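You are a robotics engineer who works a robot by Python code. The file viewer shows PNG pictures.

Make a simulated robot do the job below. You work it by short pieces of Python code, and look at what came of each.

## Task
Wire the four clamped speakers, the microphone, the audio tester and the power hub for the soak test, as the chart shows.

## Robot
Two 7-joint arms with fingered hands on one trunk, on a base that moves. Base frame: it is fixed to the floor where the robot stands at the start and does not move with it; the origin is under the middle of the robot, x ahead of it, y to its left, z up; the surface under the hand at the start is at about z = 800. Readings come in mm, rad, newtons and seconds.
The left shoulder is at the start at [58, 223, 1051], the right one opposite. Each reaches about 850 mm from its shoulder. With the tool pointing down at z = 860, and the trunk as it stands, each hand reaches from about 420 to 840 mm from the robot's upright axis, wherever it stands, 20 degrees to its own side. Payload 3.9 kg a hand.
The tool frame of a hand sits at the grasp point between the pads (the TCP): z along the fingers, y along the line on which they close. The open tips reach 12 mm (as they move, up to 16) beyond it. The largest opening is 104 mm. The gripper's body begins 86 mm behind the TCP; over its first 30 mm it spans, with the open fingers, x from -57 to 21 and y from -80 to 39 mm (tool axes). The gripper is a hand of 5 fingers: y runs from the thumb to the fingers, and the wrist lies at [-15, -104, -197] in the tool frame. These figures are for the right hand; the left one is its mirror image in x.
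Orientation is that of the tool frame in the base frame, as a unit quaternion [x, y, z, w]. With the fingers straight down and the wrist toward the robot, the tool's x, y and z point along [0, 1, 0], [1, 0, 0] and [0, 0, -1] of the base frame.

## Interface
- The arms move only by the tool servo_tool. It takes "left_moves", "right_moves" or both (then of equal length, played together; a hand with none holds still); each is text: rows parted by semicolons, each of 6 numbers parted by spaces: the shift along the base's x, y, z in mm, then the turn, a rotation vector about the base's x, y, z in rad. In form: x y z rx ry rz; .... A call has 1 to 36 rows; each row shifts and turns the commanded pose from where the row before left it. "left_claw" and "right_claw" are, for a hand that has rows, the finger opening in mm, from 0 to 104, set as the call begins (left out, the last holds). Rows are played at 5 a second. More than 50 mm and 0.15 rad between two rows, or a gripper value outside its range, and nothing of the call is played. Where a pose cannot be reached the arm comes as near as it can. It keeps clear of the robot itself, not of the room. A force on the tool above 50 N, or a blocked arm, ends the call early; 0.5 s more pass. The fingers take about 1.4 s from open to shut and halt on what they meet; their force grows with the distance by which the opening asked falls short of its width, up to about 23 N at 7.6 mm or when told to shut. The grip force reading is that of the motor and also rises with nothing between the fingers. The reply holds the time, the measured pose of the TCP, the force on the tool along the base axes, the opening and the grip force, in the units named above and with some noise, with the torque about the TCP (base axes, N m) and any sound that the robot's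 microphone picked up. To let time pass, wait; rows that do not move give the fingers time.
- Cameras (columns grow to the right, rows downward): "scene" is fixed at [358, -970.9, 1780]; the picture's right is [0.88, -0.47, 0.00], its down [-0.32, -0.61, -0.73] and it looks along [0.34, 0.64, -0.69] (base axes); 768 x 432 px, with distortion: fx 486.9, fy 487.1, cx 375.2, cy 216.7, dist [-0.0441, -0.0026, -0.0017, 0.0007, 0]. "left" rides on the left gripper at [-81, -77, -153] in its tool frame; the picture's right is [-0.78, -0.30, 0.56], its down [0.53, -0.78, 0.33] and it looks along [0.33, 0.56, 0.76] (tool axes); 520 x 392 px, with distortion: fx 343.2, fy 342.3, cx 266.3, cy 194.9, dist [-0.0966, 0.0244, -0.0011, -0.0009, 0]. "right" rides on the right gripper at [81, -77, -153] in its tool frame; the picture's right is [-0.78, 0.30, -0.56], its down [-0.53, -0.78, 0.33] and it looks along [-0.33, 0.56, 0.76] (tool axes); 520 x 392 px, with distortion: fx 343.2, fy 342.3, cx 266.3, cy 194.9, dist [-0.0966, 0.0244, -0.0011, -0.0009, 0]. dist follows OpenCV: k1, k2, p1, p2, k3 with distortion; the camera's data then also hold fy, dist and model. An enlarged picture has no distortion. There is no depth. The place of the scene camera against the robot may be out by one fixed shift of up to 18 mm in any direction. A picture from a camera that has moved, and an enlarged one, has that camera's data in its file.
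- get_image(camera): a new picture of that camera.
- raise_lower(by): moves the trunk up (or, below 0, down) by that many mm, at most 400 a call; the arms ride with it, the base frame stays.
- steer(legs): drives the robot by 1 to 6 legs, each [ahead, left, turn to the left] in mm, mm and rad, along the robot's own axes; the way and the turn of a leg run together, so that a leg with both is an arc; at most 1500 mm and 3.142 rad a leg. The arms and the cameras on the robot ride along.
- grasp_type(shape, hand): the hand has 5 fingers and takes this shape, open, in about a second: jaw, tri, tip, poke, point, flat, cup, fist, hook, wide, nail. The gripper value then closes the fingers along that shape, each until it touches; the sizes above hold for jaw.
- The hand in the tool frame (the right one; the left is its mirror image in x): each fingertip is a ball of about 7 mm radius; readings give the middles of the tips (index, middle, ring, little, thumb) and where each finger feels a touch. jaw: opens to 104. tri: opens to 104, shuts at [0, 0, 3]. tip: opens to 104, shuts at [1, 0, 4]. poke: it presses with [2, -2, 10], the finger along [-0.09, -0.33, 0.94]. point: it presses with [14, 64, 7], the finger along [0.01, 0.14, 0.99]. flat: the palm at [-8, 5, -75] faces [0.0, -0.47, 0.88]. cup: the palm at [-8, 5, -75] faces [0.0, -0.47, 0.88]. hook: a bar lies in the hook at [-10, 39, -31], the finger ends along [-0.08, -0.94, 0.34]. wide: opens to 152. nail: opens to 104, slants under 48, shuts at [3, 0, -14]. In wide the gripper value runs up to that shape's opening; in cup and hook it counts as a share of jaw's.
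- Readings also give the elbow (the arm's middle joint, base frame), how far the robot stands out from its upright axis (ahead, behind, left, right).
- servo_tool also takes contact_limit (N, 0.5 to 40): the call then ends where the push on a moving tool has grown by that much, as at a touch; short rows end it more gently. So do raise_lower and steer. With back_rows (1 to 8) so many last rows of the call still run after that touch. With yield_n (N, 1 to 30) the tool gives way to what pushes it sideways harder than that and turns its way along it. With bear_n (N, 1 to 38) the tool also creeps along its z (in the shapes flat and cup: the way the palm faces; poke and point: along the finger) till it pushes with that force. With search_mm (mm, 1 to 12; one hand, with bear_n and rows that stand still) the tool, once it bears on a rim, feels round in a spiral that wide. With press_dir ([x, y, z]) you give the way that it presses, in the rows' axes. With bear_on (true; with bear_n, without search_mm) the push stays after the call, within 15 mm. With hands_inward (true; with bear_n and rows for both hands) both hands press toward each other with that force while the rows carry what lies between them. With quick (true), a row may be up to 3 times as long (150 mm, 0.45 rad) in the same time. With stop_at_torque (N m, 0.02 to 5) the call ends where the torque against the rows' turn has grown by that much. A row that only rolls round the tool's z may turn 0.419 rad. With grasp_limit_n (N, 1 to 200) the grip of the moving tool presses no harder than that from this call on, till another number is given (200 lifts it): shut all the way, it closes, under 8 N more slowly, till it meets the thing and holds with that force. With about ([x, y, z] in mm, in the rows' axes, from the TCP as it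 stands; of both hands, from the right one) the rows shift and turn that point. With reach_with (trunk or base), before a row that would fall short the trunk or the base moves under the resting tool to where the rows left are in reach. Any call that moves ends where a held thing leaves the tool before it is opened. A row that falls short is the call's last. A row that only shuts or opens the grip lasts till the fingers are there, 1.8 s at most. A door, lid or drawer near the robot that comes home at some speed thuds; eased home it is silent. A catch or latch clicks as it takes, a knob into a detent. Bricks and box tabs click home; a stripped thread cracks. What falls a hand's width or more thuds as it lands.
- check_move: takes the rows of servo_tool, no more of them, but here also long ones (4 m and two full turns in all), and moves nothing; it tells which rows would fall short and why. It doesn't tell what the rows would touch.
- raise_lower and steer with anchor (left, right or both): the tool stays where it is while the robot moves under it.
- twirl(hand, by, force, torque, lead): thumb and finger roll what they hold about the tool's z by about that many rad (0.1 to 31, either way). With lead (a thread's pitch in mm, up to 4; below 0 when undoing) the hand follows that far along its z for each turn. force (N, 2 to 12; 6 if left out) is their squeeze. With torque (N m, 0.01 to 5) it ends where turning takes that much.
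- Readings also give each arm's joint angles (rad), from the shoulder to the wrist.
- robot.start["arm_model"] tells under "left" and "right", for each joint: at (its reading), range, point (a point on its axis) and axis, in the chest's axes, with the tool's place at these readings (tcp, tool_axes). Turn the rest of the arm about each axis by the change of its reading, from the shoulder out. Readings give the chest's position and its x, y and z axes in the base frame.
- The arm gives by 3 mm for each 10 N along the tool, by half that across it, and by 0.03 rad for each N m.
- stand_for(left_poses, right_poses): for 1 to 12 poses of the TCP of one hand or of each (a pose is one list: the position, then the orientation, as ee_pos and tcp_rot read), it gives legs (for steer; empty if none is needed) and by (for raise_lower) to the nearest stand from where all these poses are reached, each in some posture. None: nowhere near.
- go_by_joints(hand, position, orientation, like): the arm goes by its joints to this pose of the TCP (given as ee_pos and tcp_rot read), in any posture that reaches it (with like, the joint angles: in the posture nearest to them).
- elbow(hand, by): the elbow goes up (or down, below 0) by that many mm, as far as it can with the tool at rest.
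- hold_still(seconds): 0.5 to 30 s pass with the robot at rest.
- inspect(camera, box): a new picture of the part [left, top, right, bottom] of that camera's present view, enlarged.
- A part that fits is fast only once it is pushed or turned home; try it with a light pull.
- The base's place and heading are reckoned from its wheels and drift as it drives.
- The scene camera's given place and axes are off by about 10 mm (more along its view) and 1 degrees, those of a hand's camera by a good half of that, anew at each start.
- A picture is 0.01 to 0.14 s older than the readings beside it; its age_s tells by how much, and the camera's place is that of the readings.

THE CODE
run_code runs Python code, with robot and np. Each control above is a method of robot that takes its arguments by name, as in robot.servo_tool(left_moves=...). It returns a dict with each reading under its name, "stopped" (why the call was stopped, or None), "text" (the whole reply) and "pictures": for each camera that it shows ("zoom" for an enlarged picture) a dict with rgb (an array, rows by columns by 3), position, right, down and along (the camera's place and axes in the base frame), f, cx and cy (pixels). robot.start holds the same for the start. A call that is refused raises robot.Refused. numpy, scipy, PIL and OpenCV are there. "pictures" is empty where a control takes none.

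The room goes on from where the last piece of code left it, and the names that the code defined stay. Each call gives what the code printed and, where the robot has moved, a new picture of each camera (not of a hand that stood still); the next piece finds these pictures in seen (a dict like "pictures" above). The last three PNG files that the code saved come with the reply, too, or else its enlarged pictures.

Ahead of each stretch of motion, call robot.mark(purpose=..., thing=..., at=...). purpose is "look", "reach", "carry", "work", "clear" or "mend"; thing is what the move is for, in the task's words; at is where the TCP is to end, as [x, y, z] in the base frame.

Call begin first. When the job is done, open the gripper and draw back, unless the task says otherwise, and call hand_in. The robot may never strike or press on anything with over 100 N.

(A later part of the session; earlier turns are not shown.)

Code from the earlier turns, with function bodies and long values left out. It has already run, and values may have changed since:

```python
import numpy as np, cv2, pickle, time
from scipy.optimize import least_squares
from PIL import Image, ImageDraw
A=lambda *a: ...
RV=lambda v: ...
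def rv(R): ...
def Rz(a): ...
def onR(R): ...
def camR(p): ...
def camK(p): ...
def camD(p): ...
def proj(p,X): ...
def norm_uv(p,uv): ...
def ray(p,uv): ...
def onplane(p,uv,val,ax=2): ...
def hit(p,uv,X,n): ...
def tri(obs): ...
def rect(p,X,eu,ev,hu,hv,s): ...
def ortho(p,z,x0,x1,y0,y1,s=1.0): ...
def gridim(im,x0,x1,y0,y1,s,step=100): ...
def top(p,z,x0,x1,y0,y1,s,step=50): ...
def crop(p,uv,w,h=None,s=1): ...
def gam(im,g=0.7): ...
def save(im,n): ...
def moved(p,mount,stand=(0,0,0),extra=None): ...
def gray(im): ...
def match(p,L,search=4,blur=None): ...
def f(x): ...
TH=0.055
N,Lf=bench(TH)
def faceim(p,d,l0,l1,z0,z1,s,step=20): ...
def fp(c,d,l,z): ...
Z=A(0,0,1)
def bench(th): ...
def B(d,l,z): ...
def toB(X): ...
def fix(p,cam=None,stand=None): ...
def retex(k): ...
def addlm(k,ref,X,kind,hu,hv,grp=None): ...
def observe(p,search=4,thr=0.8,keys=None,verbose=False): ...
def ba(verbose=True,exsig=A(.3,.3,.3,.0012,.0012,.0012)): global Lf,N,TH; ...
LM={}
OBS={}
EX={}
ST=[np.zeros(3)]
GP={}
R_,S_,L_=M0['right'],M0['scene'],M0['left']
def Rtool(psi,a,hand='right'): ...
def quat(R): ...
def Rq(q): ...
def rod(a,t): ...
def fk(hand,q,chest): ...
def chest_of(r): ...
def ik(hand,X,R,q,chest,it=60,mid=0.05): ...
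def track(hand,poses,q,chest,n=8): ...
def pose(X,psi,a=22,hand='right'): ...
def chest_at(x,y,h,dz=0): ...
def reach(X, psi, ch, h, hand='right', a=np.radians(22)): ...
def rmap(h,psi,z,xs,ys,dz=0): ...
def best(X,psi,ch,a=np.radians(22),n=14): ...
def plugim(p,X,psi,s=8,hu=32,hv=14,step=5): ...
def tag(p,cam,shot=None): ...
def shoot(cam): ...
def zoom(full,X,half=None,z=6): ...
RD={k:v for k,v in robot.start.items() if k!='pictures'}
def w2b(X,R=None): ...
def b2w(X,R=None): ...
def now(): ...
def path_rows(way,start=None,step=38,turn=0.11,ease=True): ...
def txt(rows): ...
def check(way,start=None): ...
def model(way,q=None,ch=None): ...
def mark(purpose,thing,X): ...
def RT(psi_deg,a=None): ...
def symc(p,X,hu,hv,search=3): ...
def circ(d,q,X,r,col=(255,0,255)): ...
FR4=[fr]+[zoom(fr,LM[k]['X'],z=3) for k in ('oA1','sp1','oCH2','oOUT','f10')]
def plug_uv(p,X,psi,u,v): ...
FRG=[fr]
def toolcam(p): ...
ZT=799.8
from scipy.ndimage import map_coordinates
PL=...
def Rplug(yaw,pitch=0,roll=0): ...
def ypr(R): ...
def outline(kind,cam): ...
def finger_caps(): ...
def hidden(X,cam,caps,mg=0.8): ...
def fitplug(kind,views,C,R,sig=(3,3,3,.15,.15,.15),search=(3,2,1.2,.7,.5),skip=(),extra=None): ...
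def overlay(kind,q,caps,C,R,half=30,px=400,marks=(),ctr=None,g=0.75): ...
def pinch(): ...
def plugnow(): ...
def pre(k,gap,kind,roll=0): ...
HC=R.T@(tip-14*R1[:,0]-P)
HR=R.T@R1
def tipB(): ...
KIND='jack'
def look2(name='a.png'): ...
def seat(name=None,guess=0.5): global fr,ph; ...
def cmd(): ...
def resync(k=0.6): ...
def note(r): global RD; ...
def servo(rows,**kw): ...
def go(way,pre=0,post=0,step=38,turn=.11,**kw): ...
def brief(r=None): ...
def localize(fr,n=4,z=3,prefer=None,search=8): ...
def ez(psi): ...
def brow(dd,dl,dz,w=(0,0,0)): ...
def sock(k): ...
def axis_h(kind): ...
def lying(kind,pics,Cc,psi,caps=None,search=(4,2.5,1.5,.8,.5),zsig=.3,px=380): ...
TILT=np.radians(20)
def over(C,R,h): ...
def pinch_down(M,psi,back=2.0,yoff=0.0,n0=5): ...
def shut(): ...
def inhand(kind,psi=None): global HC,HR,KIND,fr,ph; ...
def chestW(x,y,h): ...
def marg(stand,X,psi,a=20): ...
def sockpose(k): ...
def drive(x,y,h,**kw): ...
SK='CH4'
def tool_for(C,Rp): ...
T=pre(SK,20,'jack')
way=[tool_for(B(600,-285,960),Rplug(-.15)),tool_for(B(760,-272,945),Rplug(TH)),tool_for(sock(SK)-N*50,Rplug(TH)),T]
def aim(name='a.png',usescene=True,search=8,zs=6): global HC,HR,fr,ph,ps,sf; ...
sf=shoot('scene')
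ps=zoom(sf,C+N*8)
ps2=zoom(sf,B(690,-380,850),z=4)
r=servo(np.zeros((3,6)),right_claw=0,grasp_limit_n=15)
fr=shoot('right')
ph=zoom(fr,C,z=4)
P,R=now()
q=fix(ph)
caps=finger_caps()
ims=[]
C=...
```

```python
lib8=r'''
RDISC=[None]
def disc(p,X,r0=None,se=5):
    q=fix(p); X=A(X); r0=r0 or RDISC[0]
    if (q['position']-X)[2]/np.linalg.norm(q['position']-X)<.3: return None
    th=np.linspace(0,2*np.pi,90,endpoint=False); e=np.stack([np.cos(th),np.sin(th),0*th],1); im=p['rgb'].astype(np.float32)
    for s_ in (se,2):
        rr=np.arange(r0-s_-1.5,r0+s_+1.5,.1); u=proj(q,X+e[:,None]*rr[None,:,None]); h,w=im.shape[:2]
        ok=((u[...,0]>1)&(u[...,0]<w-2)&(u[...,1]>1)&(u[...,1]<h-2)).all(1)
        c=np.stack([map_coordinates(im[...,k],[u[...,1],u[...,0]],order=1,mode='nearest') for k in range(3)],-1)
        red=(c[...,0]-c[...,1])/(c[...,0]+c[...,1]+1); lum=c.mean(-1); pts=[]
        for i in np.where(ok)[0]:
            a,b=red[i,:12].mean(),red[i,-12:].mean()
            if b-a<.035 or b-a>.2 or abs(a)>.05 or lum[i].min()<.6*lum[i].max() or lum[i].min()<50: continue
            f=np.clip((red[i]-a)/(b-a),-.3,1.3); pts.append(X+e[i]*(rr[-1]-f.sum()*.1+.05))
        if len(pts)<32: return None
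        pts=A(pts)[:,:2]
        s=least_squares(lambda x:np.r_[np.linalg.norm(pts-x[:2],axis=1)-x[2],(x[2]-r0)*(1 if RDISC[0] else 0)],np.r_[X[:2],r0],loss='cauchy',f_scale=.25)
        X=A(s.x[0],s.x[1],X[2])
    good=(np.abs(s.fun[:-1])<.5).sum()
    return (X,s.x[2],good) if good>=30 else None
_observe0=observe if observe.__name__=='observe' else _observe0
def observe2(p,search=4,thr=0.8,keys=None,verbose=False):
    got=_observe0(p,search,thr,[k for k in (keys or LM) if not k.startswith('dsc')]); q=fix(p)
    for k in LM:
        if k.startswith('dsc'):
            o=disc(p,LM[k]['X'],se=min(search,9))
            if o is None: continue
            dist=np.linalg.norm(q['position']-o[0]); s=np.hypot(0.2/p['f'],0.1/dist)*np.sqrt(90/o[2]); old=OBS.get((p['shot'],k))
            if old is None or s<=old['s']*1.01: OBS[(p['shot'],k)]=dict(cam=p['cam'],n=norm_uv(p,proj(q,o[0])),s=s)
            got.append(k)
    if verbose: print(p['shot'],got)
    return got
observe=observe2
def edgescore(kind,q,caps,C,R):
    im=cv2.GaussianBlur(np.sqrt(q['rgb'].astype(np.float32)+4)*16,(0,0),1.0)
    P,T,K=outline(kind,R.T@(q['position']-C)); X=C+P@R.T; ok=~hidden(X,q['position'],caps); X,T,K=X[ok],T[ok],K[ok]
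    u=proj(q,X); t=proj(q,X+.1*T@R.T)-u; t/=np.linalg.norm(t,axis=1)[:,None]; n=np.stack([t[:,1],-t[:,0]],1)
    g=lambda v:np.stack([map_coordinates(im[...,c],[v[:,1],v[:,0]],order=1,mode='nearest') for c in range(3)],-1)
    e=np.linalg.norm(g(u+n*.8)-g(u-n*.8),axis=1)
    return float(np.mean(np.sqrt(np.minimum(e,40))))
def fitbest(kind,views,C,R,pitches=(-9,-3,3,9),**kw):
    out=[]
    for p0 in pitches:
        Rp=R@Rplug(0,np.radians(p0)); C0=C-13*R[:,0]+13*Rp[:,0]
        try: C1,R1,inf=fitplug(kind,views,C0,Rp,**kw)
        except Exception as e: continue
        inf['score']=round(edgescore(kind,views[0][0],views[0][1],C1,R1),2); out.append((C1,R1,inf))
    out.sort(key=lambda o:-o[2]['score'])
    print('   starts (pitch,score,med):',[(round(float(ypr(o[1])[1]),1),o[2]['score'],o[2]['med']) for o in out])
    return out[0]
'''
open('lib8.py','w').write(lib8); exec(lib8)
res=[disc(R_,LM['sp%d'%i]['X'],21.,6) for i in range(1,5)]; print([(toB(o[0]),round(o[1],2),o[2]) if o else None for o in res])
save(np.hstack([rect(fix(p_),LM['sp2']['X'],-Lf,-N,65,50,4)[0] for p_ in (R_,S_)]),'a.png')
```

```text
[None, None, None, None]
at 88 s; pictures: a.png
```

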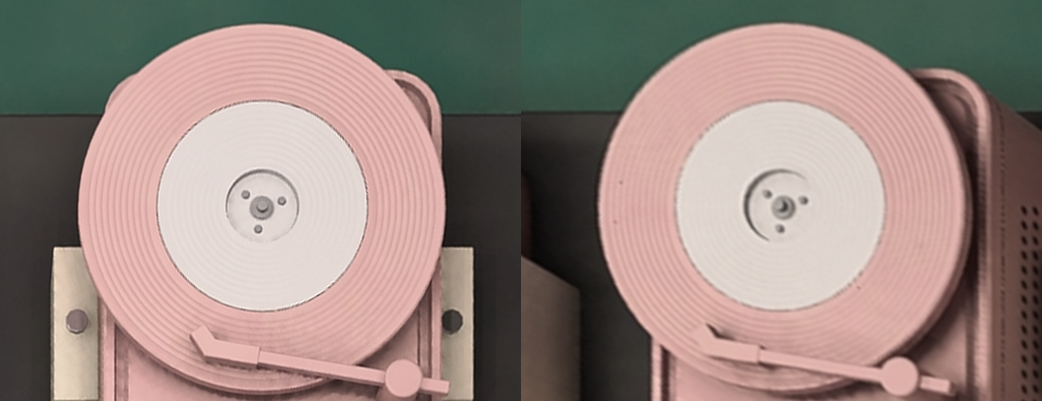

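```python
lib8=lib8.replace("lum[i].min()<.6*lum[i].max() or lum[i].min()<50","min(lum[i,:12].mean(),lum[i,-12:].mean())<max(50,.65*lum[i].max())")
open('lib8.py','w').write(lib8); exec(lib8)
for i in range(1,5):
    a_=disc(R_,LM['sp%d'%i]['X']+Z*1.5,26.1,4); b_=disc(S_,LM['sp%d'%i]['X']+Z*1.5,26.1,4)
    X,e_=tri([(fix(R_),proj(fix(R_),a_[0])),(fix(S_),proj(fix(S_),b_[0]))]); print(toB(X),e_,a_[1:],b_[1:])
    addlm('dsc%d'%i,R_,hit(fix(R_),proj(fix(R_),a_[0]),X,Z),'h',10,10,'disc')
RDISC[0]=26.1
for p in [S_,L_]+FR4+FRG: observe(p,3,.8)
print(observe(fr,9))
for i in (2,3,4): print(observe(zoom(fr,LM['dsc%d'%i]['X'],half=35),9))
st=ba(); print(st[fr['shot']],ST[-1]*[1,1,1e3],EX[fr['shot']])
I=Image.fromarray(fr['rgb']).resize((1040,784),Image.BICUBIC); d=ImageDraw.Draw(I); q=fix(fr)
for i in (2,3,4):
    for t in np.linspace(0,6.28,40):
        u=proj(q,LM['dsc%d'%i]['X']+26.1*A(np.cos(t),np.sin(t),0))*2+.5; d.point(tuple(u),fill=(255,0,255))
for l in np.arange(-340,-90,3.): d.point(tuple(proj(q,B(GP['tester'],l,976))*2+.5),fill=(255,0,255))
I.save('a.png')
```

```text
[ 773.22 -117.75  865.3 ] [0.01, 0.01] (np.float64(26.27959513308496), np.int64(90)) (np.float64(26.240844780956486), np.int64(90))
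[ 773.15 -267.74  865.67] [0.04, 0.04] (np.float64(26.280027949860646), np.int64(90)) (np.float64(26.24498681271959), np.int64(90))
[ 773.2  -417.73  865.74] [0.01, 0.01] (np.float64(26.212448681571914), np.int64(90)) (np.float64(26.253780564085584), np.int64(90))
[ 773.18 -567.71  865.77] [0.05, 0.05] (np.float64(26.26884876073835), np.int64(90)) (np.float64(26.2944765886121), np.int64(90))
['dsc3', 'dsc4']
[]
['dsc3']
['dsc4']
scene [-4.6  20.52 -6.72] [10.4 -0.4  0.7] sd [2.   0.85 1.28] [0.6 1.9 1.9]
right [-2.11 -2.72  1.32] [ 5.3 -1.2  6.1] sd [0.39 0.47 0.6 ] [1.5 1.4 1.9]
left [-0.61 -3.16  1.44] [ -1.8 -10.6   5.4] sd [1.72 1.76 1.52] [2.6 2.6 2.5]
th 0.0509 {'chart': np.float64(972.0), 'hub': np.float64(872.5), 'lab': np.float64(818.0), 'mic': np.float64(714.3), 's1': np.float64(700.8), 's2': np.float64(700.8), 's3': np.float64(700.8), 's4': np.float64(700.8), 'spin': np.float64(865.0), 'tester': np.float64(872.7), 'hsock': np.float64(872.3), 'knob': np.float64(859.5), 'plate': np.float64(696.4), 'ss1': np.float64(700.7), 'ss2': np.float64(700.8), 'ss3': np.float64(700.7), 'ss4': np.float64(700.7), 'tsock': np.float64(872.2), 'disc': np.float64(865.8)}
(2, 0.16, []) [-5.59 -2.58 18.29] [ 0.14 -0.13 -0.25  0.    0.    0.  ]
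at 88 s; pictures: a.png
```

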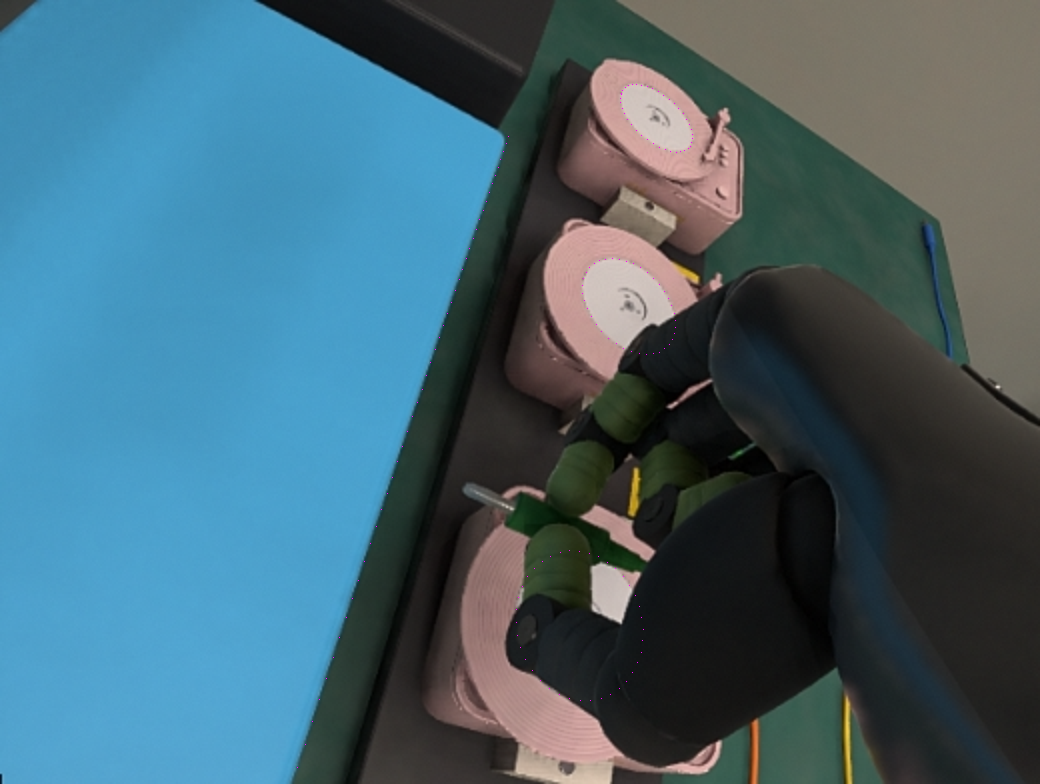

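```python
lib9=r'''
RDISC[0]=26.25
def tool_for(C,Rp):
    Rt=Rp@HR.T; return A(C)-Rt@HC,Rt
def plugnow():
    P,R=now(); return P+R@HC,R@HR
def pre(k,gap,kind,roll=0): return tool_for(sock(k)-N*(gap+PL[kind]['pl']),Rplug(TH,0,np.radians(roll)))
def tipB():
    C,Rp=plugnow(); return toB(C+Rp[:,0]*PL[KIND]['pl'])-toB(sock(SK))
def localize(fr,n=4,z=3,prefer=None,search=8):
    got=observe(fr,search,.8); q=fix(fr); P=now()[0] if prefer is None else prefer
    done=set(); zs=[]
    for k in sorted(got,key=lambda k:np.linalg.norm(LM[k]['X']-P)):
        if k in done or len(zs)>=n: continue
        p=zoom(fr,LM[k]['X'],half=38) if k[:3] in('dsc','sp1','sp2','sp3','sp4') else zoom(fr,LM[k]['X'],z=z)
        zs.append(p); done|=set(observe(p,search,.8))|{k}
    return got,done,zs
def locate(search=8,n=3):
    global fr
    fr=shoot('right')
    if search>8 and observe(fr,search,.8): ba(False)
    got,done,_=localize(fr,n,search=8)
    if got:
        st=ba(False); print(' landmarks',sorted(done|set(got)),st[fr['shot']][1:],'ex',(EX[fr['shot']]*[1,1,1,1e3,1e3,1e3]).round(1),'st',ST[-1]*[1,1,1e3])
    else: print(' NO landmarks')
def inhand(kind,fresh=True):
    global HC,HR,fr,ph,KIND
    KIND=kind; P,R=now()
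    if fresh: fr=shoot('right')
    ph=zoom(fr,P+R@A(7,-2,-8),z=3.6); q=fix(ph); caps=finger_caps()
    ft=A(RD['right_fingertips']); ym=(ft[0,1]+ft[4,1])/2
    Rp=R@Rtool(0,TILT).T; C=P+R@A(3,ym+.8,-7.5)+Rp[:,0]*14
    ex=lambda C,Rp: [((R.T@(C-14*Rp[:,0]-P))[1]-ym-1)/1.]
    C1,R1,inf=fitbest(kind,[(q,caps)],C,Rp,sig=(5,3,3,.01 if PL[kind]['round'] else .08,.15,.2),search=(3,2,1.2,.7,.5,.4),extra=ex)
    HC=R.T@(C1-P); HR=R.T@R1; print('in hand',HC,'mid',R.T@(C1-13*R1[:,0]-P),'ypr vs nominal',ypr(Rtool(0,TILT)@HR),inf)
    return overlay(kind,q,caps,C1,R1,28,420,g=.6)
def aim(name='a.png',usescene=False,search=8,multi=True):
    global fr,ph,ps,HC,HR,sf
    locate(search)
    C,Rp=plugnow(); ph=zoom(fr,C-N*2,z=3.6); sf=shoot('scene'); ps=zoom(sf,C+N*8); caps=finger_caps(); P,R=now()
    ft=A(RD['right_fingertips']); ym=(ft[0,1]+ft[4,1])/2
    ex=lambda C,Rp: [((R.T@(C-14*Rp[:,0]-P))[1]-ym-1)/1.2]
    rs=.01 if PL[KIND]['round'] else .08
    C1,R1,inf=fitbest(KIND,[(fix(ph),caps)],C,Rp,pitches=(-6,0,6) if multi else (0,),sig=(3,3,3,rs,.15,.15),search=(2.5,1.5,1,.7,.5,.4),extra=ex)
    print(' hand only: tip',toB(C1+R1[:,0]*PL[KIND]['pl'])-toB(sock(SK)),'ypr',ypr(Rz(-TH)@R1),inf)
    if usescene:
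        C1,R1,inf=fitplug(KIND,[(fix(ph),caps),(fix(ps),caps)],C1,R1,sig=(3,3,3,rs,.1,.1),search=(2,1.2,.8,.6))
        print(' both:      tip',toB(C1+R1[:,0]*PL[KIND]['pl'])-toB(sock(SK)),'ypr',ypr(Rz(-TH)@R1),inf)
    HC=R.T@(C1-P); HR=R.T@R1; print(' in hand',HC,ypr(Rtool(0,TILT)@HR),'cmd-meas',toB(cmd()[0]-P))
    save(np.hstack([overlay(KIND,fix(ph),caps,C1,R1,28,450,[sock(SK)],ctr=C1-N*2,g=.6),overlay(KIND,fix(ps),[],C1,R1,18,450,[sock(SK)],ctr=C1+12*N,g=.6)]),name)
def toward(gap,roll=None,n=None):
    """rows that take the plug (as measured) to the socket's axis, tip 'gap' before the face"""
    P,R=now(); C,Rp=plugnow()
    if roll is None: roll=ypr(Rp)[2] if PL[KIND]['round'] else 0
    T,Rt=pre(SK,gap,KIND,roll); Qs=Rz(ST[-1][2]).T; d=Qs@(T-P); w=Qs@rv(Rt@R.T)
    n=n or max(2,int(np.ceil(np.linalg.norm(w)/.05)),int(np.ceil(np.linalg.norm(d)/6)))
    return np.tile(np.r_[d,w]/n,(n,1))
'''
open('lib9.py','w').write(lib9); exec(lib9)
im=inhand('jack',fresh=False); print(tipB(),ypr(Rz(-TH)@plugnow()[1]))
rows=toward(6,roll=0); print(rows.sum(0))
r=servo(np.vstack([rows,np.zeros((2,6))]))
aim()
```

```text
starts (pitch,score,med): [(-7.5, 5.64, 0.59), (-8.1, 5.6, 0.57), (-17.4, 3.76, 1.16), (-15.3, 3.61, 1.0)]
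in hand [13.8  -1.18 -4.54] mid [ 1.25 -1.34 -7.91] ypr vs nominal [-0.69  4.98  0.08] {'sd': array([0.27, 0.41, 0.87, 0.57, 2.44, 1.13]), 'n': array([89]), 'med': 0.59, 'score': 5.64}
[-25.95  -1.64   0.23] [-7.28 -7.53 -0.69]
[20.78 -1.02 -3.73  0.01 -0.13  0.13]
t 89.4  | tcpB [ 842.  -271.   920.1] F [0.15, -0.53, -0.04] w 3.7 gf 6.5 q [ 1.6   0.89 -1.97  1.   -2.    1.52 -0.69]
    touch [[0.6, 1.8, -10.3], None, None, None, [1.6, -6.6, -11.9]]
 landmarks ['dsc4'] (0.02, []) ex [ 0.   0.1  0.  -0.4  0.   0.2] st [-5.64 -2.22 17.97]
   starts (pitch,score,med): [(1.8, 5.38, 0.3), (1.1, 5.35, 0.3), (-15.0, 5.09, 0.48)]
 hand only: tip [-5.09  2.35  1.46] ypr [ 1.13  1.85 -0.05] {'sd': array([0.13, 0.47, 1.01, 0.58, 2.29, 1.06]), 'n': array([89]), 'med': 0.3, 'score': 5.38}
 in hand [12.92 -2.09 -4.47] [ 0.36  6.9  -0.08] cmd-meas [-0.15  0.53  0.03]
at 89 s; pictures: scene, right, a.png
```

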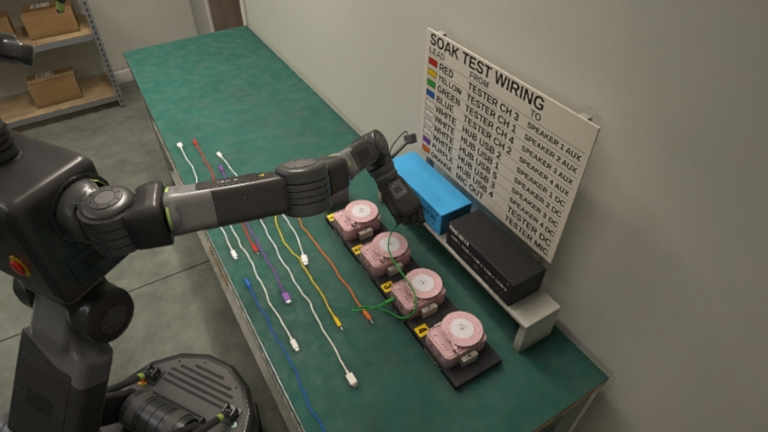

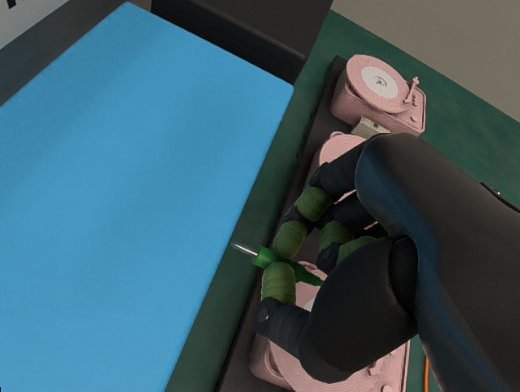

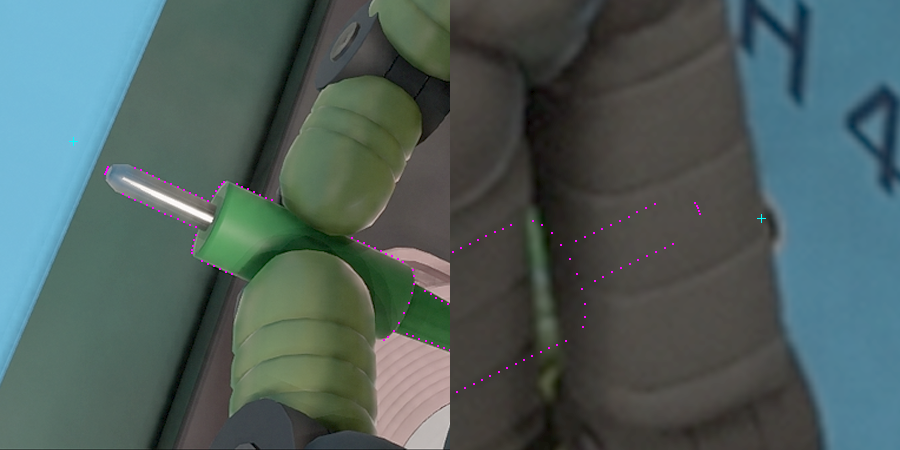

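```python
mark('work','green plug into tester CH 4',now()[0]+N*19)
t=tipB()
r=servo([brow(1,-t[1]*.6,-t[2]*.6),brow(1,-t[1]*.4,-t[2]*.4)]+[brow(1.5,0,0)]*2+[brow(2,0,0)]*8,contact_limit=5); print(tipB())
def seat(guess=0.5,free=False):
    global ph
    locate(n=2); ph=zoom(fr,sock(SK)-N*18,z=3.6); s=2.5 if free else .3; a_=.15 if free else .02
    C,Rp=plugnow() if free else (sock(SK)-N*guess,Rplug(TH))
    C2,R2,inf=fitplug(KIND,[(fix(ph),finger_caps())],C,Rp,sig=(3,s,s,.01,a_,a_),skip=[(0,'tip'),(0,'pin'),(0,'front')] ); print(' seat',toB(C2)-toB(sock(SK)),ypr(Rz(-TH)@R2),inf)
    return overlay(KIND,fix(ph),finger_caps(),C2,R2,28,420,[sock(SK)],g=.6)
save(seat(free=True),'a.png')
```

```text
t 92.3 STOP stopped in row 12 (right hand): the force on the tool changed by as mu | tcpB [ 856.5 -273.6  918.8] F [-1.8, 0.5, 0.4] w 2.3 gf 15.0 q [ 1.57  0.85 -1.96  0.88 -1.98  1.48 -0.76]
    touch [[0.9, 1.8, -9.7], None, None, None, [-0.6, -6.5, -8.6]]
[ 9.51 -0.28  0.21]
 landmarks ['dsc4'] (0.11, []) ex [ 0.5  0.3 -0.1 -0.7  1.7  0.8] st [-5.96 -1.54 17.2 ]
 seat [-5.64 -1.39 -1.27] [-2.46  1.28  0.03] {'sd': array([0.59, 0.89, 1.84, 0.58, 3.69, 1.72]), 'n': array([42]), 'med': 0.93}
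at 92 s; pictures: scene, right, a.png
```

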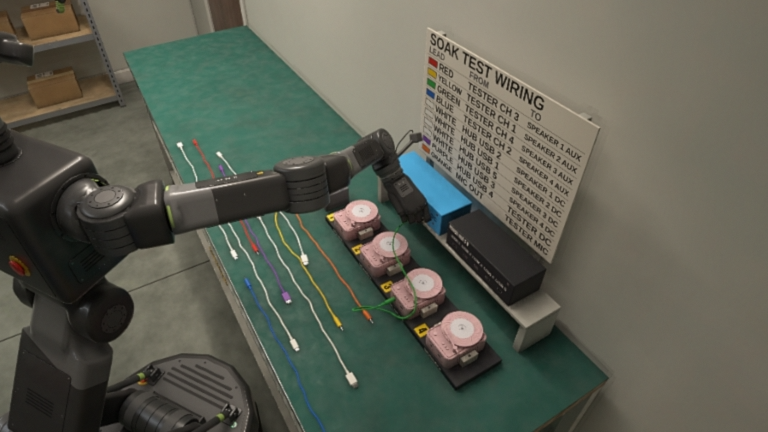

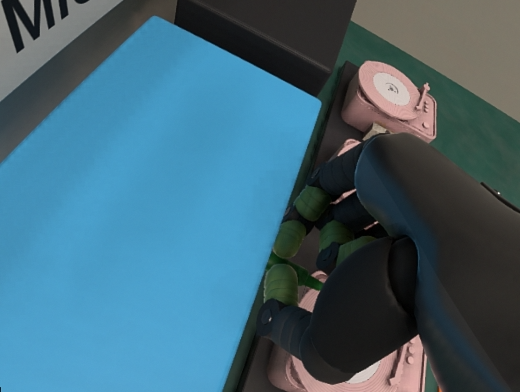

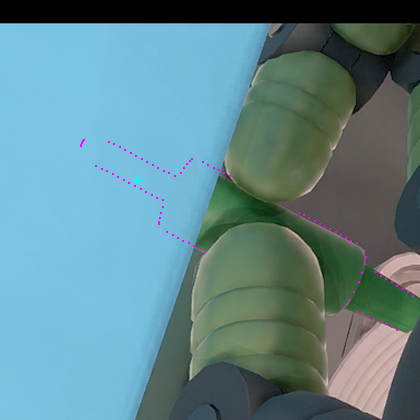

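```python
def home(dist=14,lim=15):
    n=int(np.ceil(dist/2.5))
    r=servo([brow(dist/n,0,0)]*n+[np.zeros(6)]*2,contact_limit=lim); print('   tip',tipB()); return r
def pull(target=2.7):
    F=-(Rz(ST[-1][2])@A(RD.get('right_mean force',RD['right_force'])))@N; d=(F+target)/1.75; n=max(2,int(np.ceil(d/3.5)))
    r=servo([brow(-d/n,0,0)]*n+[np.zeros(6)]*3); print('   tip',tipB()); return r
r=home(); i0=seat()
save(i0,'a.png')
```

```text
t 94.0  | tcpB [ 864.6 -273.3  918.7] F [-10.66, -1.27, 0.94] w 2.6 gf 14.9 q [ 1.55  0.8  -1.95  0.76 -1.96  1.46 -0.81]
    touch [[3.2, 3.1, -9.1], None, None, None, [-1.1, -6.4, -8.4]]
    off the command by [-5.39  0.13 -0.1 ] [ 0.48  1.99 -3.96]
   tip [17.66 -0.08  0.03]
 landmarks ['dsc4'] (0.05, []) ex [ 0.1 -0.2 -0.1  0.8  0.5 -0.2] st [-6.04 -1.81 17.35]
 seat [-2.72 -0.21  0.06] [ 1.3  -0.39  0.01] {'sd': array([0.37, 0.22, 0.28, 0.57, 1.07, 0.68]), 'n': array([26]), 'med': 0.32}
at 94 s; pictures: scene, right, a.png
```

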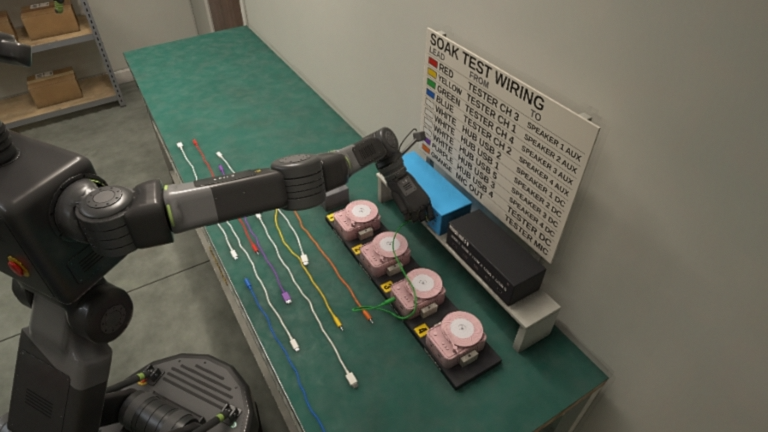

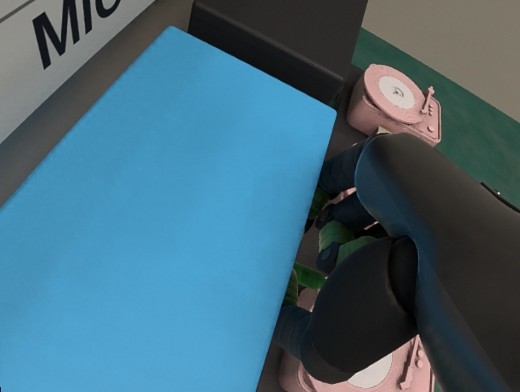

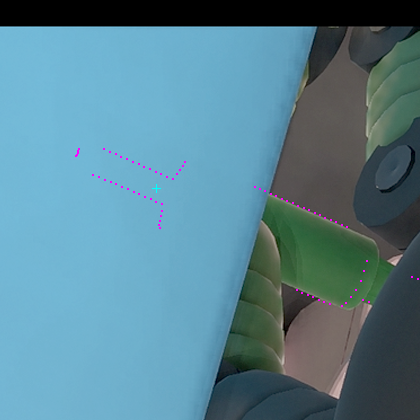

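```python
p6=zoom(fr,sock(SK)-N*26,z=6); ims=[]
for g_ in (0,2.5,5): ims.append(overlay(KIND,fix(p6),[],sock(SK)-N*g_,Rplug(TH),16,420,ctr=sock(SK)-N*27,g=.5))
save(np.hstack(ims),'a.png')
sf=shoot('scene'); pz_=zoom(sf,LM['tDC']['X']); q=fix(pz_)
for k in ('tDC','oTDC','hU1'):
    uv,sc_=match(q,LM[k],5); print(k,uv-proj(q,LM[k]['X']) if uv is not None else None,sc_)
save(gam(pz_['rgb']),'b.png'); print(RD['right_fingertips'],RD['right_wrist_torque'])
```

```text
tDC [0.28 0.23] 0.4108435809612274
oTDC [-0.06 -0.16] 0.6208823323249817
hU1 [ 0.53 -0.14] 0.9926086664199829
[[5.1, 7.7, -13.0], [-7.9, -1.9, -58.6], [-25.7, -4.3, -65.6], [-37.2, -4.6, -70.7], [2.1, -11.8, -15.2]] [0.02, -0.15, -0.08]
at 94 s; pictures: a.png, b.png
```

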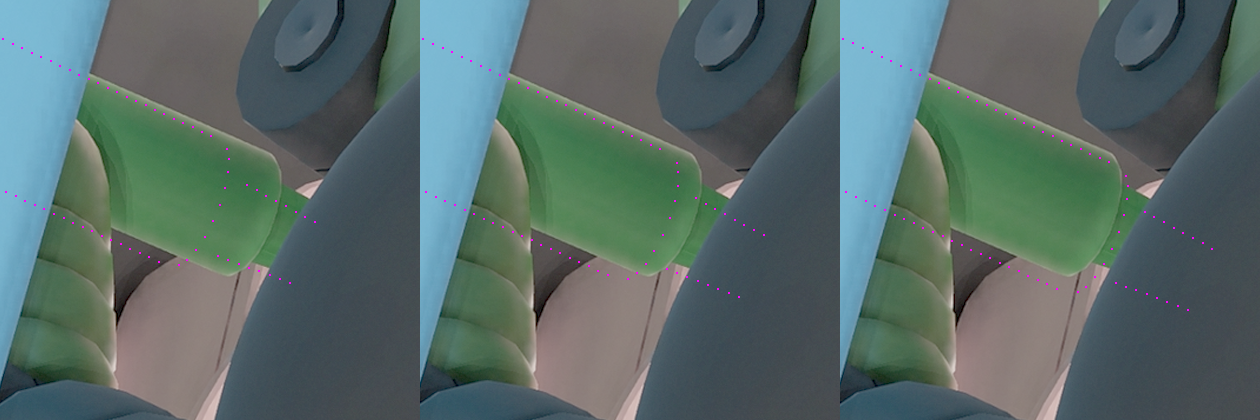

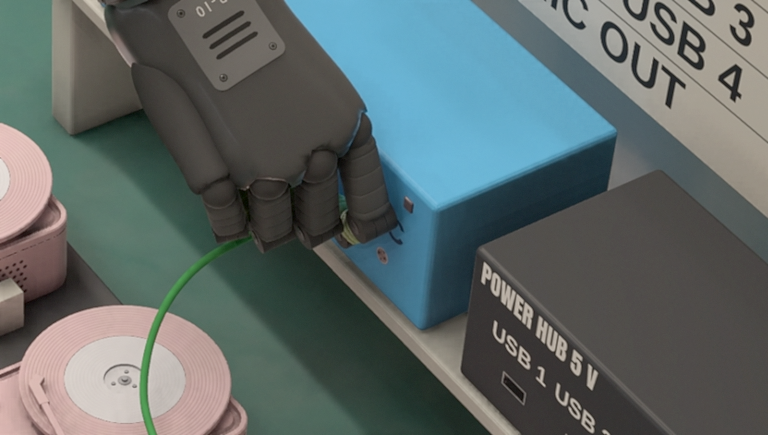

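```python
mark('mend','green plug into tester CH 4',now()[0]-N*7)
r=servo([brow(-3,0,0),brow(-3,0,0)])
r=servo([np.zeros(6),brow(-4,0,0),brow(-5,0,0),brow(-3,0,0)],right_claw=15)
r=servo(np.zeros((5,6)),right_claw=0,grasp_limit_n=200); print(r['right_fingertips'])
i0=seat(4.3); save(i0,'a.png')
```

```text
t 94.9  | tcpB [ 864.6 -272.7  918.8] F [-0.8, 0.0, 0.7] w 2.8 gf 7.5 q [ 1.56  0.81 -1.96  0.8  -1.97  1.47 -0.79]
    touch [[2.2, 2.6, -7.8], None, None, None, [0.2, -6.4, -8.8]]
t 97.2  | tcpB [ 851.8 -272.9  916.8] F [0.5, -0.4, 0.3] w 14.7 gf 0.1 q [ 1.57  0.86 -1.96  0.91 -1.99  1.49 -0.74]
t 99.4  | tcpB [ 853.  -272.5  918. ] F [-0.45, -0.65, 0.29] w 2.3 gf 15.5 q [ 1.57  0.86 -1.96  0.91 -1.99  1.49 -0.74]
    touch [[0.0, 1.1, -6.5], None, None, None, [-2.1, -7.9, -7.3]]
[[3.5, 7.4, -12.9], [-8.7, -3.4, -54.6], [-25.6, -6.4, -61.2], [-37.2, -6.3, -66.2], [2.8, -12.7, -14.3]]
 landmarks ['dsc4'] (0.06, []) ex [ 0.2  0.2  0.  -0.8  0.6  0.5] st [-6.09 -1.54 17.1 ]
 seat [-3.95  0.   -0.04] [-2.1   0.98  0.02] {'sd': array([0.19, 0.16, 0.27, 0.57, 1.01, 0.52]), 'n': array([40]), 'med': 0.65}
at 100 s; pictures: scene, right, a.png
```

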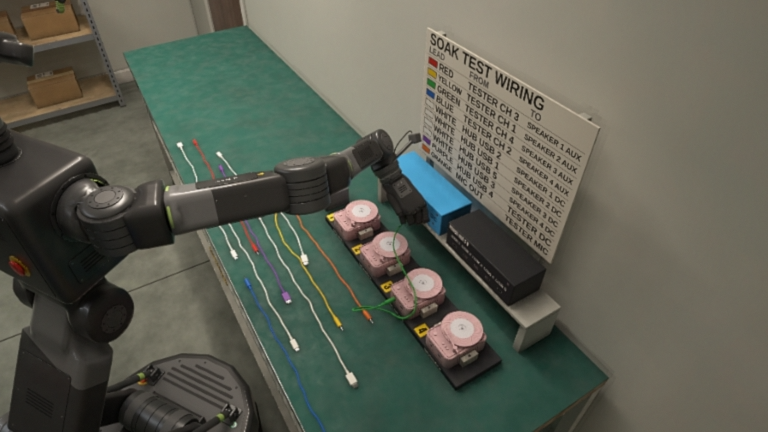

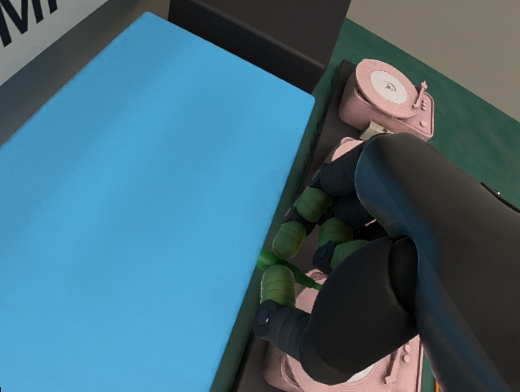

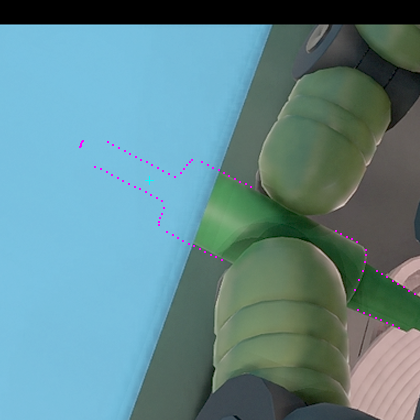

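```python
mark('work','green plug into tester CH 4',now()[0]+N*5)
r=servo([brow(4,0,0),brow(4,0,0),brow(4,0,0),brow(2,0,0)]); print(r['right_wrist_torque'])
i0=seat(2); save(i0,'a.png')
```

```text
t 101.0  | tcpB [ 860.6 -272.1  917.5] F [-14.6, -1.0, 0.4] w 1.5 gf 23.4 q [ 1.55  0.82 -1.95  0.81 -1.97  1.47 -0.79]
    touch [[1.8, 1.4, -8.6], None, None, None, [-1.4, -5.3, -9.7]]
    heard: snap
    off the command by [-5.29  1.46 -1.3 ] [ 0.17  3.97 -1.97]
[0.02, -0.15, 0.06]
 landmarks ['dsc4'] (0.06, []) ex [ 0.1 -0.3 -0.1  1.   0.3 -0.3] st [-6.14 -1.77 17.25]
 seat [ 0.09  0.   -0.  ] [ 0.57 -0.3   0.  ] {'sd': array([0.18, 0.24, 0.28, 0.57, 1.04, 0.6 ]), 'n': array([29]), 'med': 0.3}
at 101 s; pictures: scene, right, left, a.png
```

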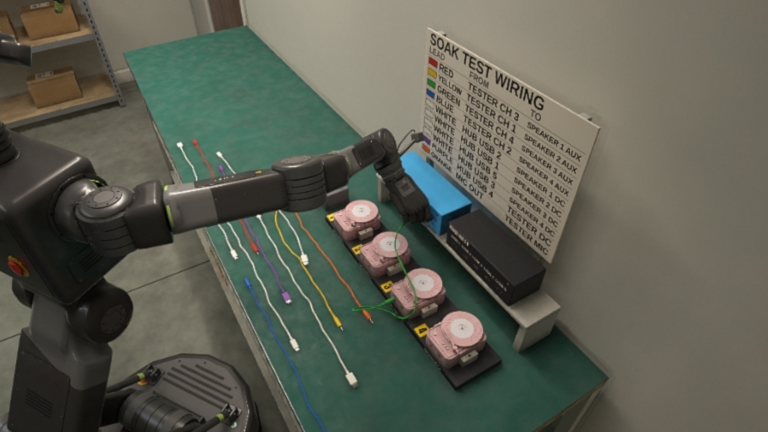

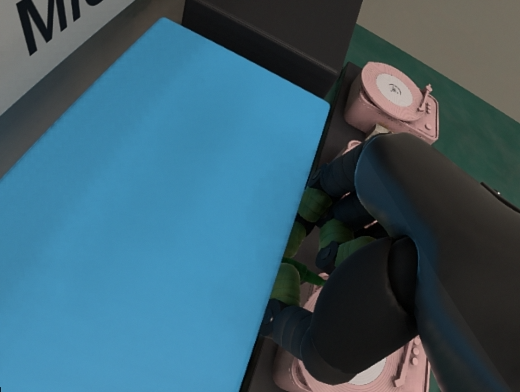

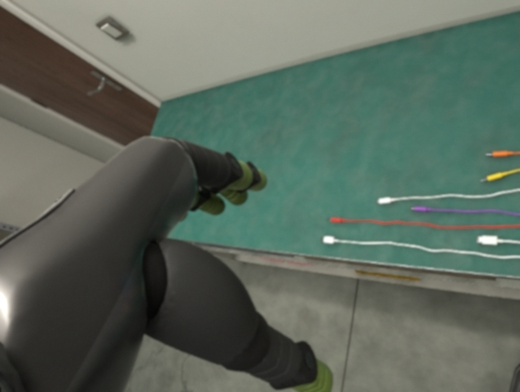

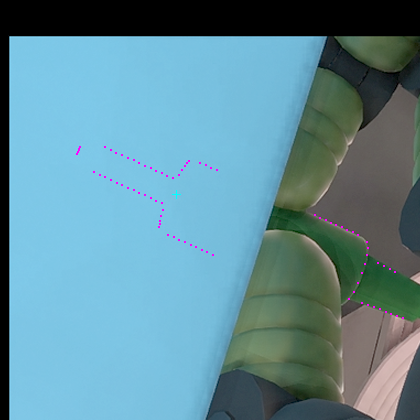

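```python
r=pull(); i0=seat(0)
ims=[]; LY={}
for nm,kind,pics,X,ps_ in [('orL','jack',[L_,S_],(619,237),93),('yL','jack',[L_,S_],(570,244),113),('W2L','C',[L_,S_],(531,107),92),('W3L','A',[L_,S_],(438,248),92),('puL','barrel',[L_,S_],(491,383),90),('puR','A',[R_,S_],(498,-219),-88)]:
    M,p_,im=lying(kind,pics,A(X[0],X[1],0),ps_,caps=[],search=(6,4,2.5,1.5,.8,.5),zsig=1,px=240); LY[nm]=(M,p_); ims.append(im)
save(np.vstack([np.hstack(ims[:3]),np.hstack(ims[3:])]),'a.png')
```

```text
t 102.3  | tcpB [ 857.6 -271.6  917. ] F [3.89, 0.5, -0.01] w 0.8 gf 23.0 q [ 1.57  0.84 -1.96  0.87 -1.98  1.48 -0.76]
    touch [[5.3, 1.7, -7.8], None, None, None, [1.1, -7.3, -9.1]]
    off the command by [ 1.7   2.39 -1.8 ] [-0.05  1.98  0.01]
   tip [10.74  1.82 -1.69]
 landmarks ['dsc4'] (0.07, []) ex [-0.2 -0.3 -0.   1.  -0.5 -0.5] st [-6.11 -1.99 17.44]
 seat [ 0.18 -0.17  0.1 ] [ 1.26 -0.7   0.01] {'sd': array([0.18, 0.25, 0.29, 0.57, 1.04, 0.61]), 'n': array([25]), 'med': 0.27}
lying jack mid [621.39 240.7  804.72] B [632.87 208.66 804.72] ypr [92.64 -0.68 -0.  ] {'sd': array([0.14, 0.18, 0.28, 1.15, 0.74, 0.39]), 'n': array([118, 114]), 'med': 0.72}
lying jack mid [570.37 248.28 804.86] B [582.3  218.84 804.86] ypr [110.95  -0.91   0.  ] {'sd': array([0.13, 0.16, 0.27, 1.15, 0.73, 0.44]), 'n': array([110, 113]), 'med': 0.58}
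lying C mid [530.17 109.1  803.43] B [535.05  81.89 803.43] ypr [90.84 -1.02 -1.99] {'sd': array([0.1 , 0.08, 0.2 , 1.  , 0.77, 0.3 ]), 'n': array([132, 109]), 'med': 0.55}
lying A mid [437.86 247.4  803.76] B [449.92 224.72 803.76] ypr [91.61 -2.42 -3.21] {'sd': array([0.07, 0.14, 0.22, 0.78, 0.66, 0.21]), 'n': array([131, 129]), 'med': 0.75}
lying barrel mid [491.87 385.01 804.98] B [510.88 359.4  804.98] ypr [90.   -1.81  0.01] {'sd': array([0.13, 0.27, 0.37, 1.15, 0.79, 0.32]), 'n': array([106, 101]), 'med': 1.21}
lying A mid [ 498.81 -215.97  803.48] B [ 487.14 -241.16  803.48] ypr [-89.48   2.59   0.66] {'sd': array([0.05, 0.07, 0.24, 0.61, 0.64, 0.16]), 'n': array([155, 104]), 'med': 0.62}
at 102 s; pictures: scene, left, a.png
```

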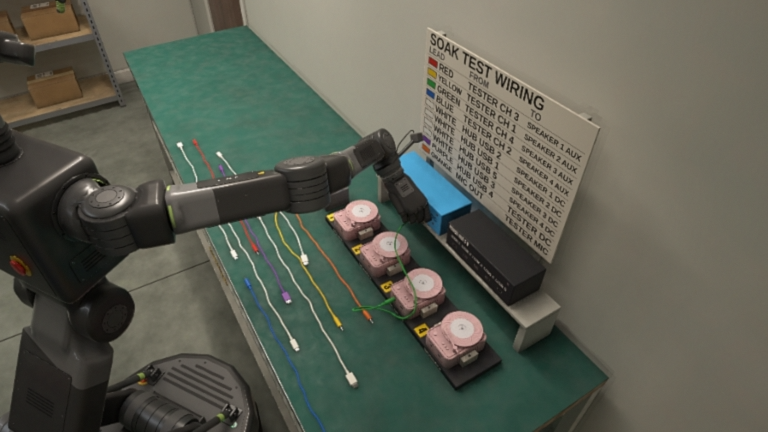

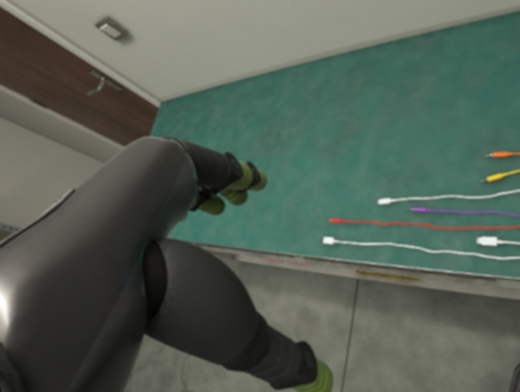

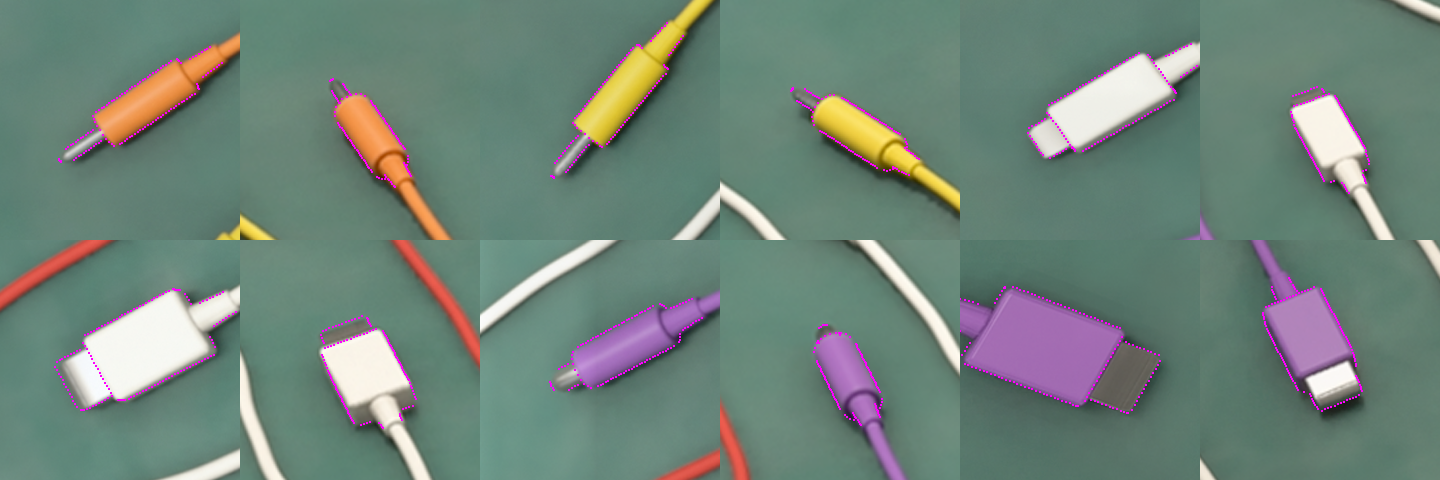

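```python
lib10=r'''
PIN=A(2.7,-0.5,-15)
def over(C,R,h): return A(C[0],C[1],ZT+9+h)-R@PIN     # TCP with the nails h above the table
def release(thing,opening=21):
    P0,R0=cmd(); mark('clear',thing,P0+B(-6,0,25))
    return servo([brow(1.5,0,0),np.zeros(6),brow(0,0,5),brow(-4,0,13)],right_claw=opening)
def hover(name,kind,M,psi,via,back=3,h=12,opening=None,**kw):
    R=RT(psi); Cg=A(M)-ez(psi)*back; mark('reach',name,over(Cg,R,0))
    return go(list(via)+[(over(Cg,R,45),R),(over(Cg,R,h),R)],post=1,right_claw=opening or {'A':26,'C':22}.get(kind,21),**kw)
def spot(kind,M,psi,search=8):
    global ph
    locate(search,n=2); ph=zoom(fr,A(M[0],M[1],805),z=3.3)
    M,psi,im=lying(kind,[ph],M,psi,search=(6,4,2.5,1.5,.8,.5),px=420); save(im,'a.png'); return M,psi
def pinch_down(M,psi,back=3.0,yoff=0.0,n0=5):
    R=RT(psi); Cg=A(M)-ez(psi)*back+R[:,1]*yoff; Pn,Rn=now(); T=over(Cg,R,3); Qs=Rz(ST[-1][2]).T
    d=Qs@(T-Pn); w=Qs@rv(R@Rn.T); n=max(2,int(np.ceil(np.linalg.norm(w)/.08)),int(np.ceil(np.linalg.norm(d)/7)))
    rows=np.tile(np.r_[d,w]/n,(n,1)); rows[:,:2]=0; rows[:max(1,n-1),:2]=d[:2]/max(1,n-1)
    r=servo(np.vstack([rows,np.zeros((n0,6))]),bear_n=3,press_dir=[0,0,-1])
    Pn,Rn=now(); print('    pinch off target',Rn.T@(Pn+Rn@PIN-A(Cg[0],Cg[1],ZT+9)))
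def shut(n=6,lim=5):
    r=servo(np.zeros((n,6)),right_claw=0,grasp_limit_n=lim,bear_n=3,press_dir=[0,0,-1]); print('   ',r['right_fingertips'][0],r['right_fingertips'][4]); return r
def home(dist=14):
    n=int(np.ceil(dist/4)); r=servo([brow(dist/n,0,0)]*n,right_claw=0,grasp_limit_n=200); print('   tip',tipB()); return r
def pull(target=2.7):
    F=-(Rz(ST[-1][2])@A(RD.get('right_mean force',RD['right_force'])))@N; d=(F+target)/1.85; n=max(2,int(np.ceil(d/3.5)))
    r=servo([brow(-d/n,0,0)]*n+[np.zeros(6)]*3); return r
def seat(guess=0.5,free=False):
    global ph
    locate(n=2); ph=zoom(fr,sock(SK)-N*18,z=3.6); s=2.5 if free else .3; a_=.15 if free else .02; out=[]
    for g in ((0,) if free else (guess,guess+3.5)):
        C,Rp=plugnow() if free else (sock(SK)-N*g,Rplug(TH))
        C2,R2,inf=fitplug(KIND,[(fix(ph),finger_caps())],C,Rp,sig=(3,s,s,.01,a_,a_),skip=[(0,'tip'),(0,'pin'),(0,'front')]); out.append((edgescore(KIND,fix(ph),finger_caps(),C2,R2),C2,R2,inf))
    out.sort(key=lambda o:-o[0]); _,C2,R2,inf=out[0]
    print(' seat',toB(C2)-toB(sock(SK)),ypr(Rz(-TH)@R2),[(round(o[0],2),round(float((o[1]-sock(SK))@N),1)) for o in out])
    return overlay(KIND,fix(ph),finger_caps(),C2,R2,28,420,[sock(SK)],g=.6)
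'''
open('lib10.py','w').write(lib10); exec(lib10)
M,psi=LY['orL']; P0,R0=cmd()
via=[(P0+B(-40,10,50),R0),(B(700,-170,975),RT(25)),(B(610,40,915),RT(70))]
print(check(via+[(over(M,RT(psi),0),RT(psi)),(sockpose('OUT'),RT(3))],cmd()))
release('green plug in tester CH 4')
hover('orange lead, left plug','jack',M,psi,via)
M,psi=spot('jack',M,psi)
```

```text
every row is in reach
right fingertips at the last pose, as now bent (base frame): [[699.0, 48.0, 835.0], [672.0, 56.0, 875.0], [653.0, 57.0, 875.0], [640.0, 58.0, 876.0], [697.0, 66.0, 837.0]]
t 103.8  | tcpB [ 854.4 -273.6  934.2] F [-0.5, 0.1, 1.0] w 21.1 gf 0.1 q [ 1.61  0.87 -1.96  0.93 -1.99  1.52 -0.76]
    off the command by [ 1.    0.48 -2.6 ] [-0.05  1.98  0.01]
t 109.0  | tcpB [635.  210.4 806.7] F [0.3, 0.0, -0.6] w 20.9 gf 0.1 q [ 1.4   0.27 -2.02  1.21 -2.44  0.93 -0.93]
    off the command by [1.55 2.18 0.92] [ 0.55 -1.87 -1.72]
 NO landmarks
lying jack mid [620.65 239.71 804.67] B [632.08 207.71 804.67] ypr [92.74  0.   -0.01] {'sd': array([0.13, 0.1 , 0.28, 1.15, 1.07, 0.5 ]), 'n': array([99]), 'med': 0.44}
at 109 s; pictures: scene, right, a.png
```

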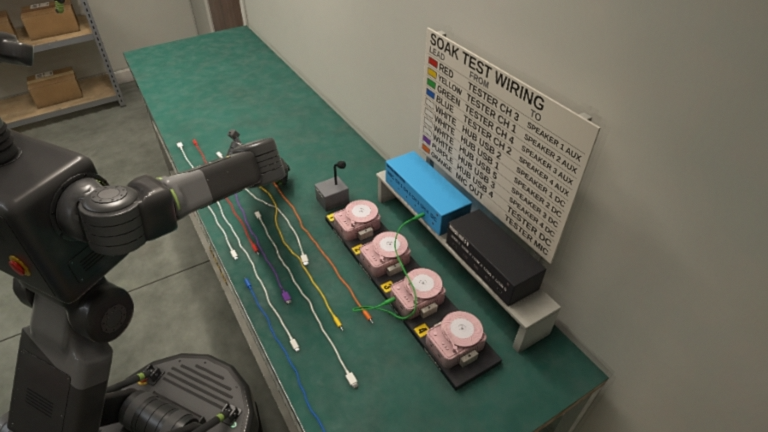

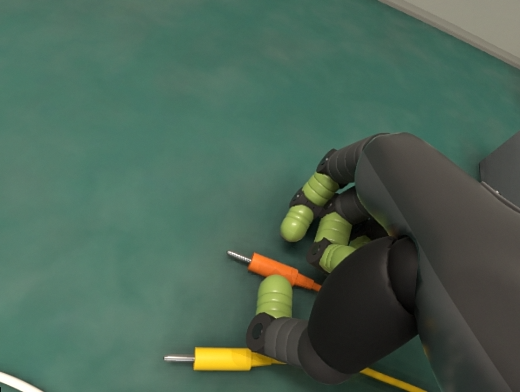

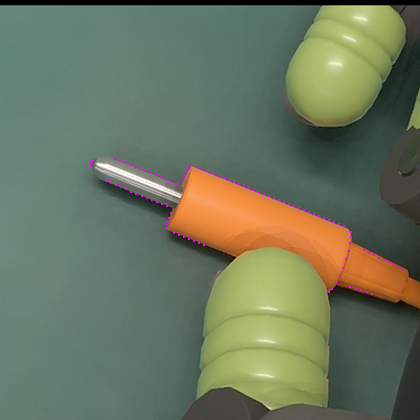

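```python
pinch_down(M,psi); r=shut(7)
assert r['right_finger_force']>3
r=shut(2,13)
mark('carry','orange lead, plug to MIC OUT',sock('OUT')-N*40)
r=servo([[0,0,5,0,0,0],[0,0,8,0,0,0],[0,0,8,0,0,0],[0,0,8,0,0,0]])
save(inhand('jack'),'a.png')
```

```text
t 110.7  | tcpB [633.6 206.4 794.7] F [1.43, -0.28, 3.01] w 21.0 gf 0.1 q [ 1.38  0.26 -2.02  1.19 -2.46  0.91 -0.92]
    touch [None, None, None, None, [-1.1, -45.4, -12.9]]
    pinch off target [-0.55  1.03 -1.18]
t 113.1  | tcpB [631.1 206.2 792.4] F [0.0, -0.26, 2.47] w 4.1 gf 4.9 q [ 1.38  0.26 -2.02  1.19 -2.47  0.92 -0.91]
    touch [[2.5, 3.6, -10.9], None, None, None, [0.2, -7.3, -11.6]]
    [4.1, 6.8, -14.2] [2.9, -13.3, -14.9]
t 113.9  | tcpB [631.  205.9 792.2] F [0.15, -0.45, 2.45] w 3.7 gf 12.6 q [ 1.38  0.26 -2.02  1.19 -2.47  0.92 -0.91]
    touch [[4.6, 2.9, -10.0], None, None, None, [5.2, -7.6, -10.9]]
    [5.4, 6.9, -14.0] [3.1, -11.3, -16.3]
t 115.4  | tcpB [633.8 205.9 821.5] F [0.6, -0.4, 0.0] w 3.1 gf 6.0 q [ 1.43  0.29 -2.01  1.26 -2.43  0.96 -0.93]
    touch [[4.3, 1.7, -12.2], None, None, None, [2.8, -6.6, -13.7]]
    off the command by [ 2.89 -0.17  1.77] [ 1.33  4.69 -2.04]
   starts (pitch,score,med): [(-12.3, 4.76, 0.57), (3.5, 4.68, 0.74), (1.4, 4.67, 0.73), (2.2, 4.67, 0.68)]
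in hand [15.9  -1.19 -0.14] mid [ 4.98 -2.36 -7.1 ] ypr vs nominal [ -5.3  -12.47  -0.99] {'sd': array([0.36, 0.09, 0.79, 0.58, 1.31, 0.6 ]), 'n': array([86]), 'med': 0.57, 'score': 4.76}
at 115 s; pictures: scene, right, a.png
```

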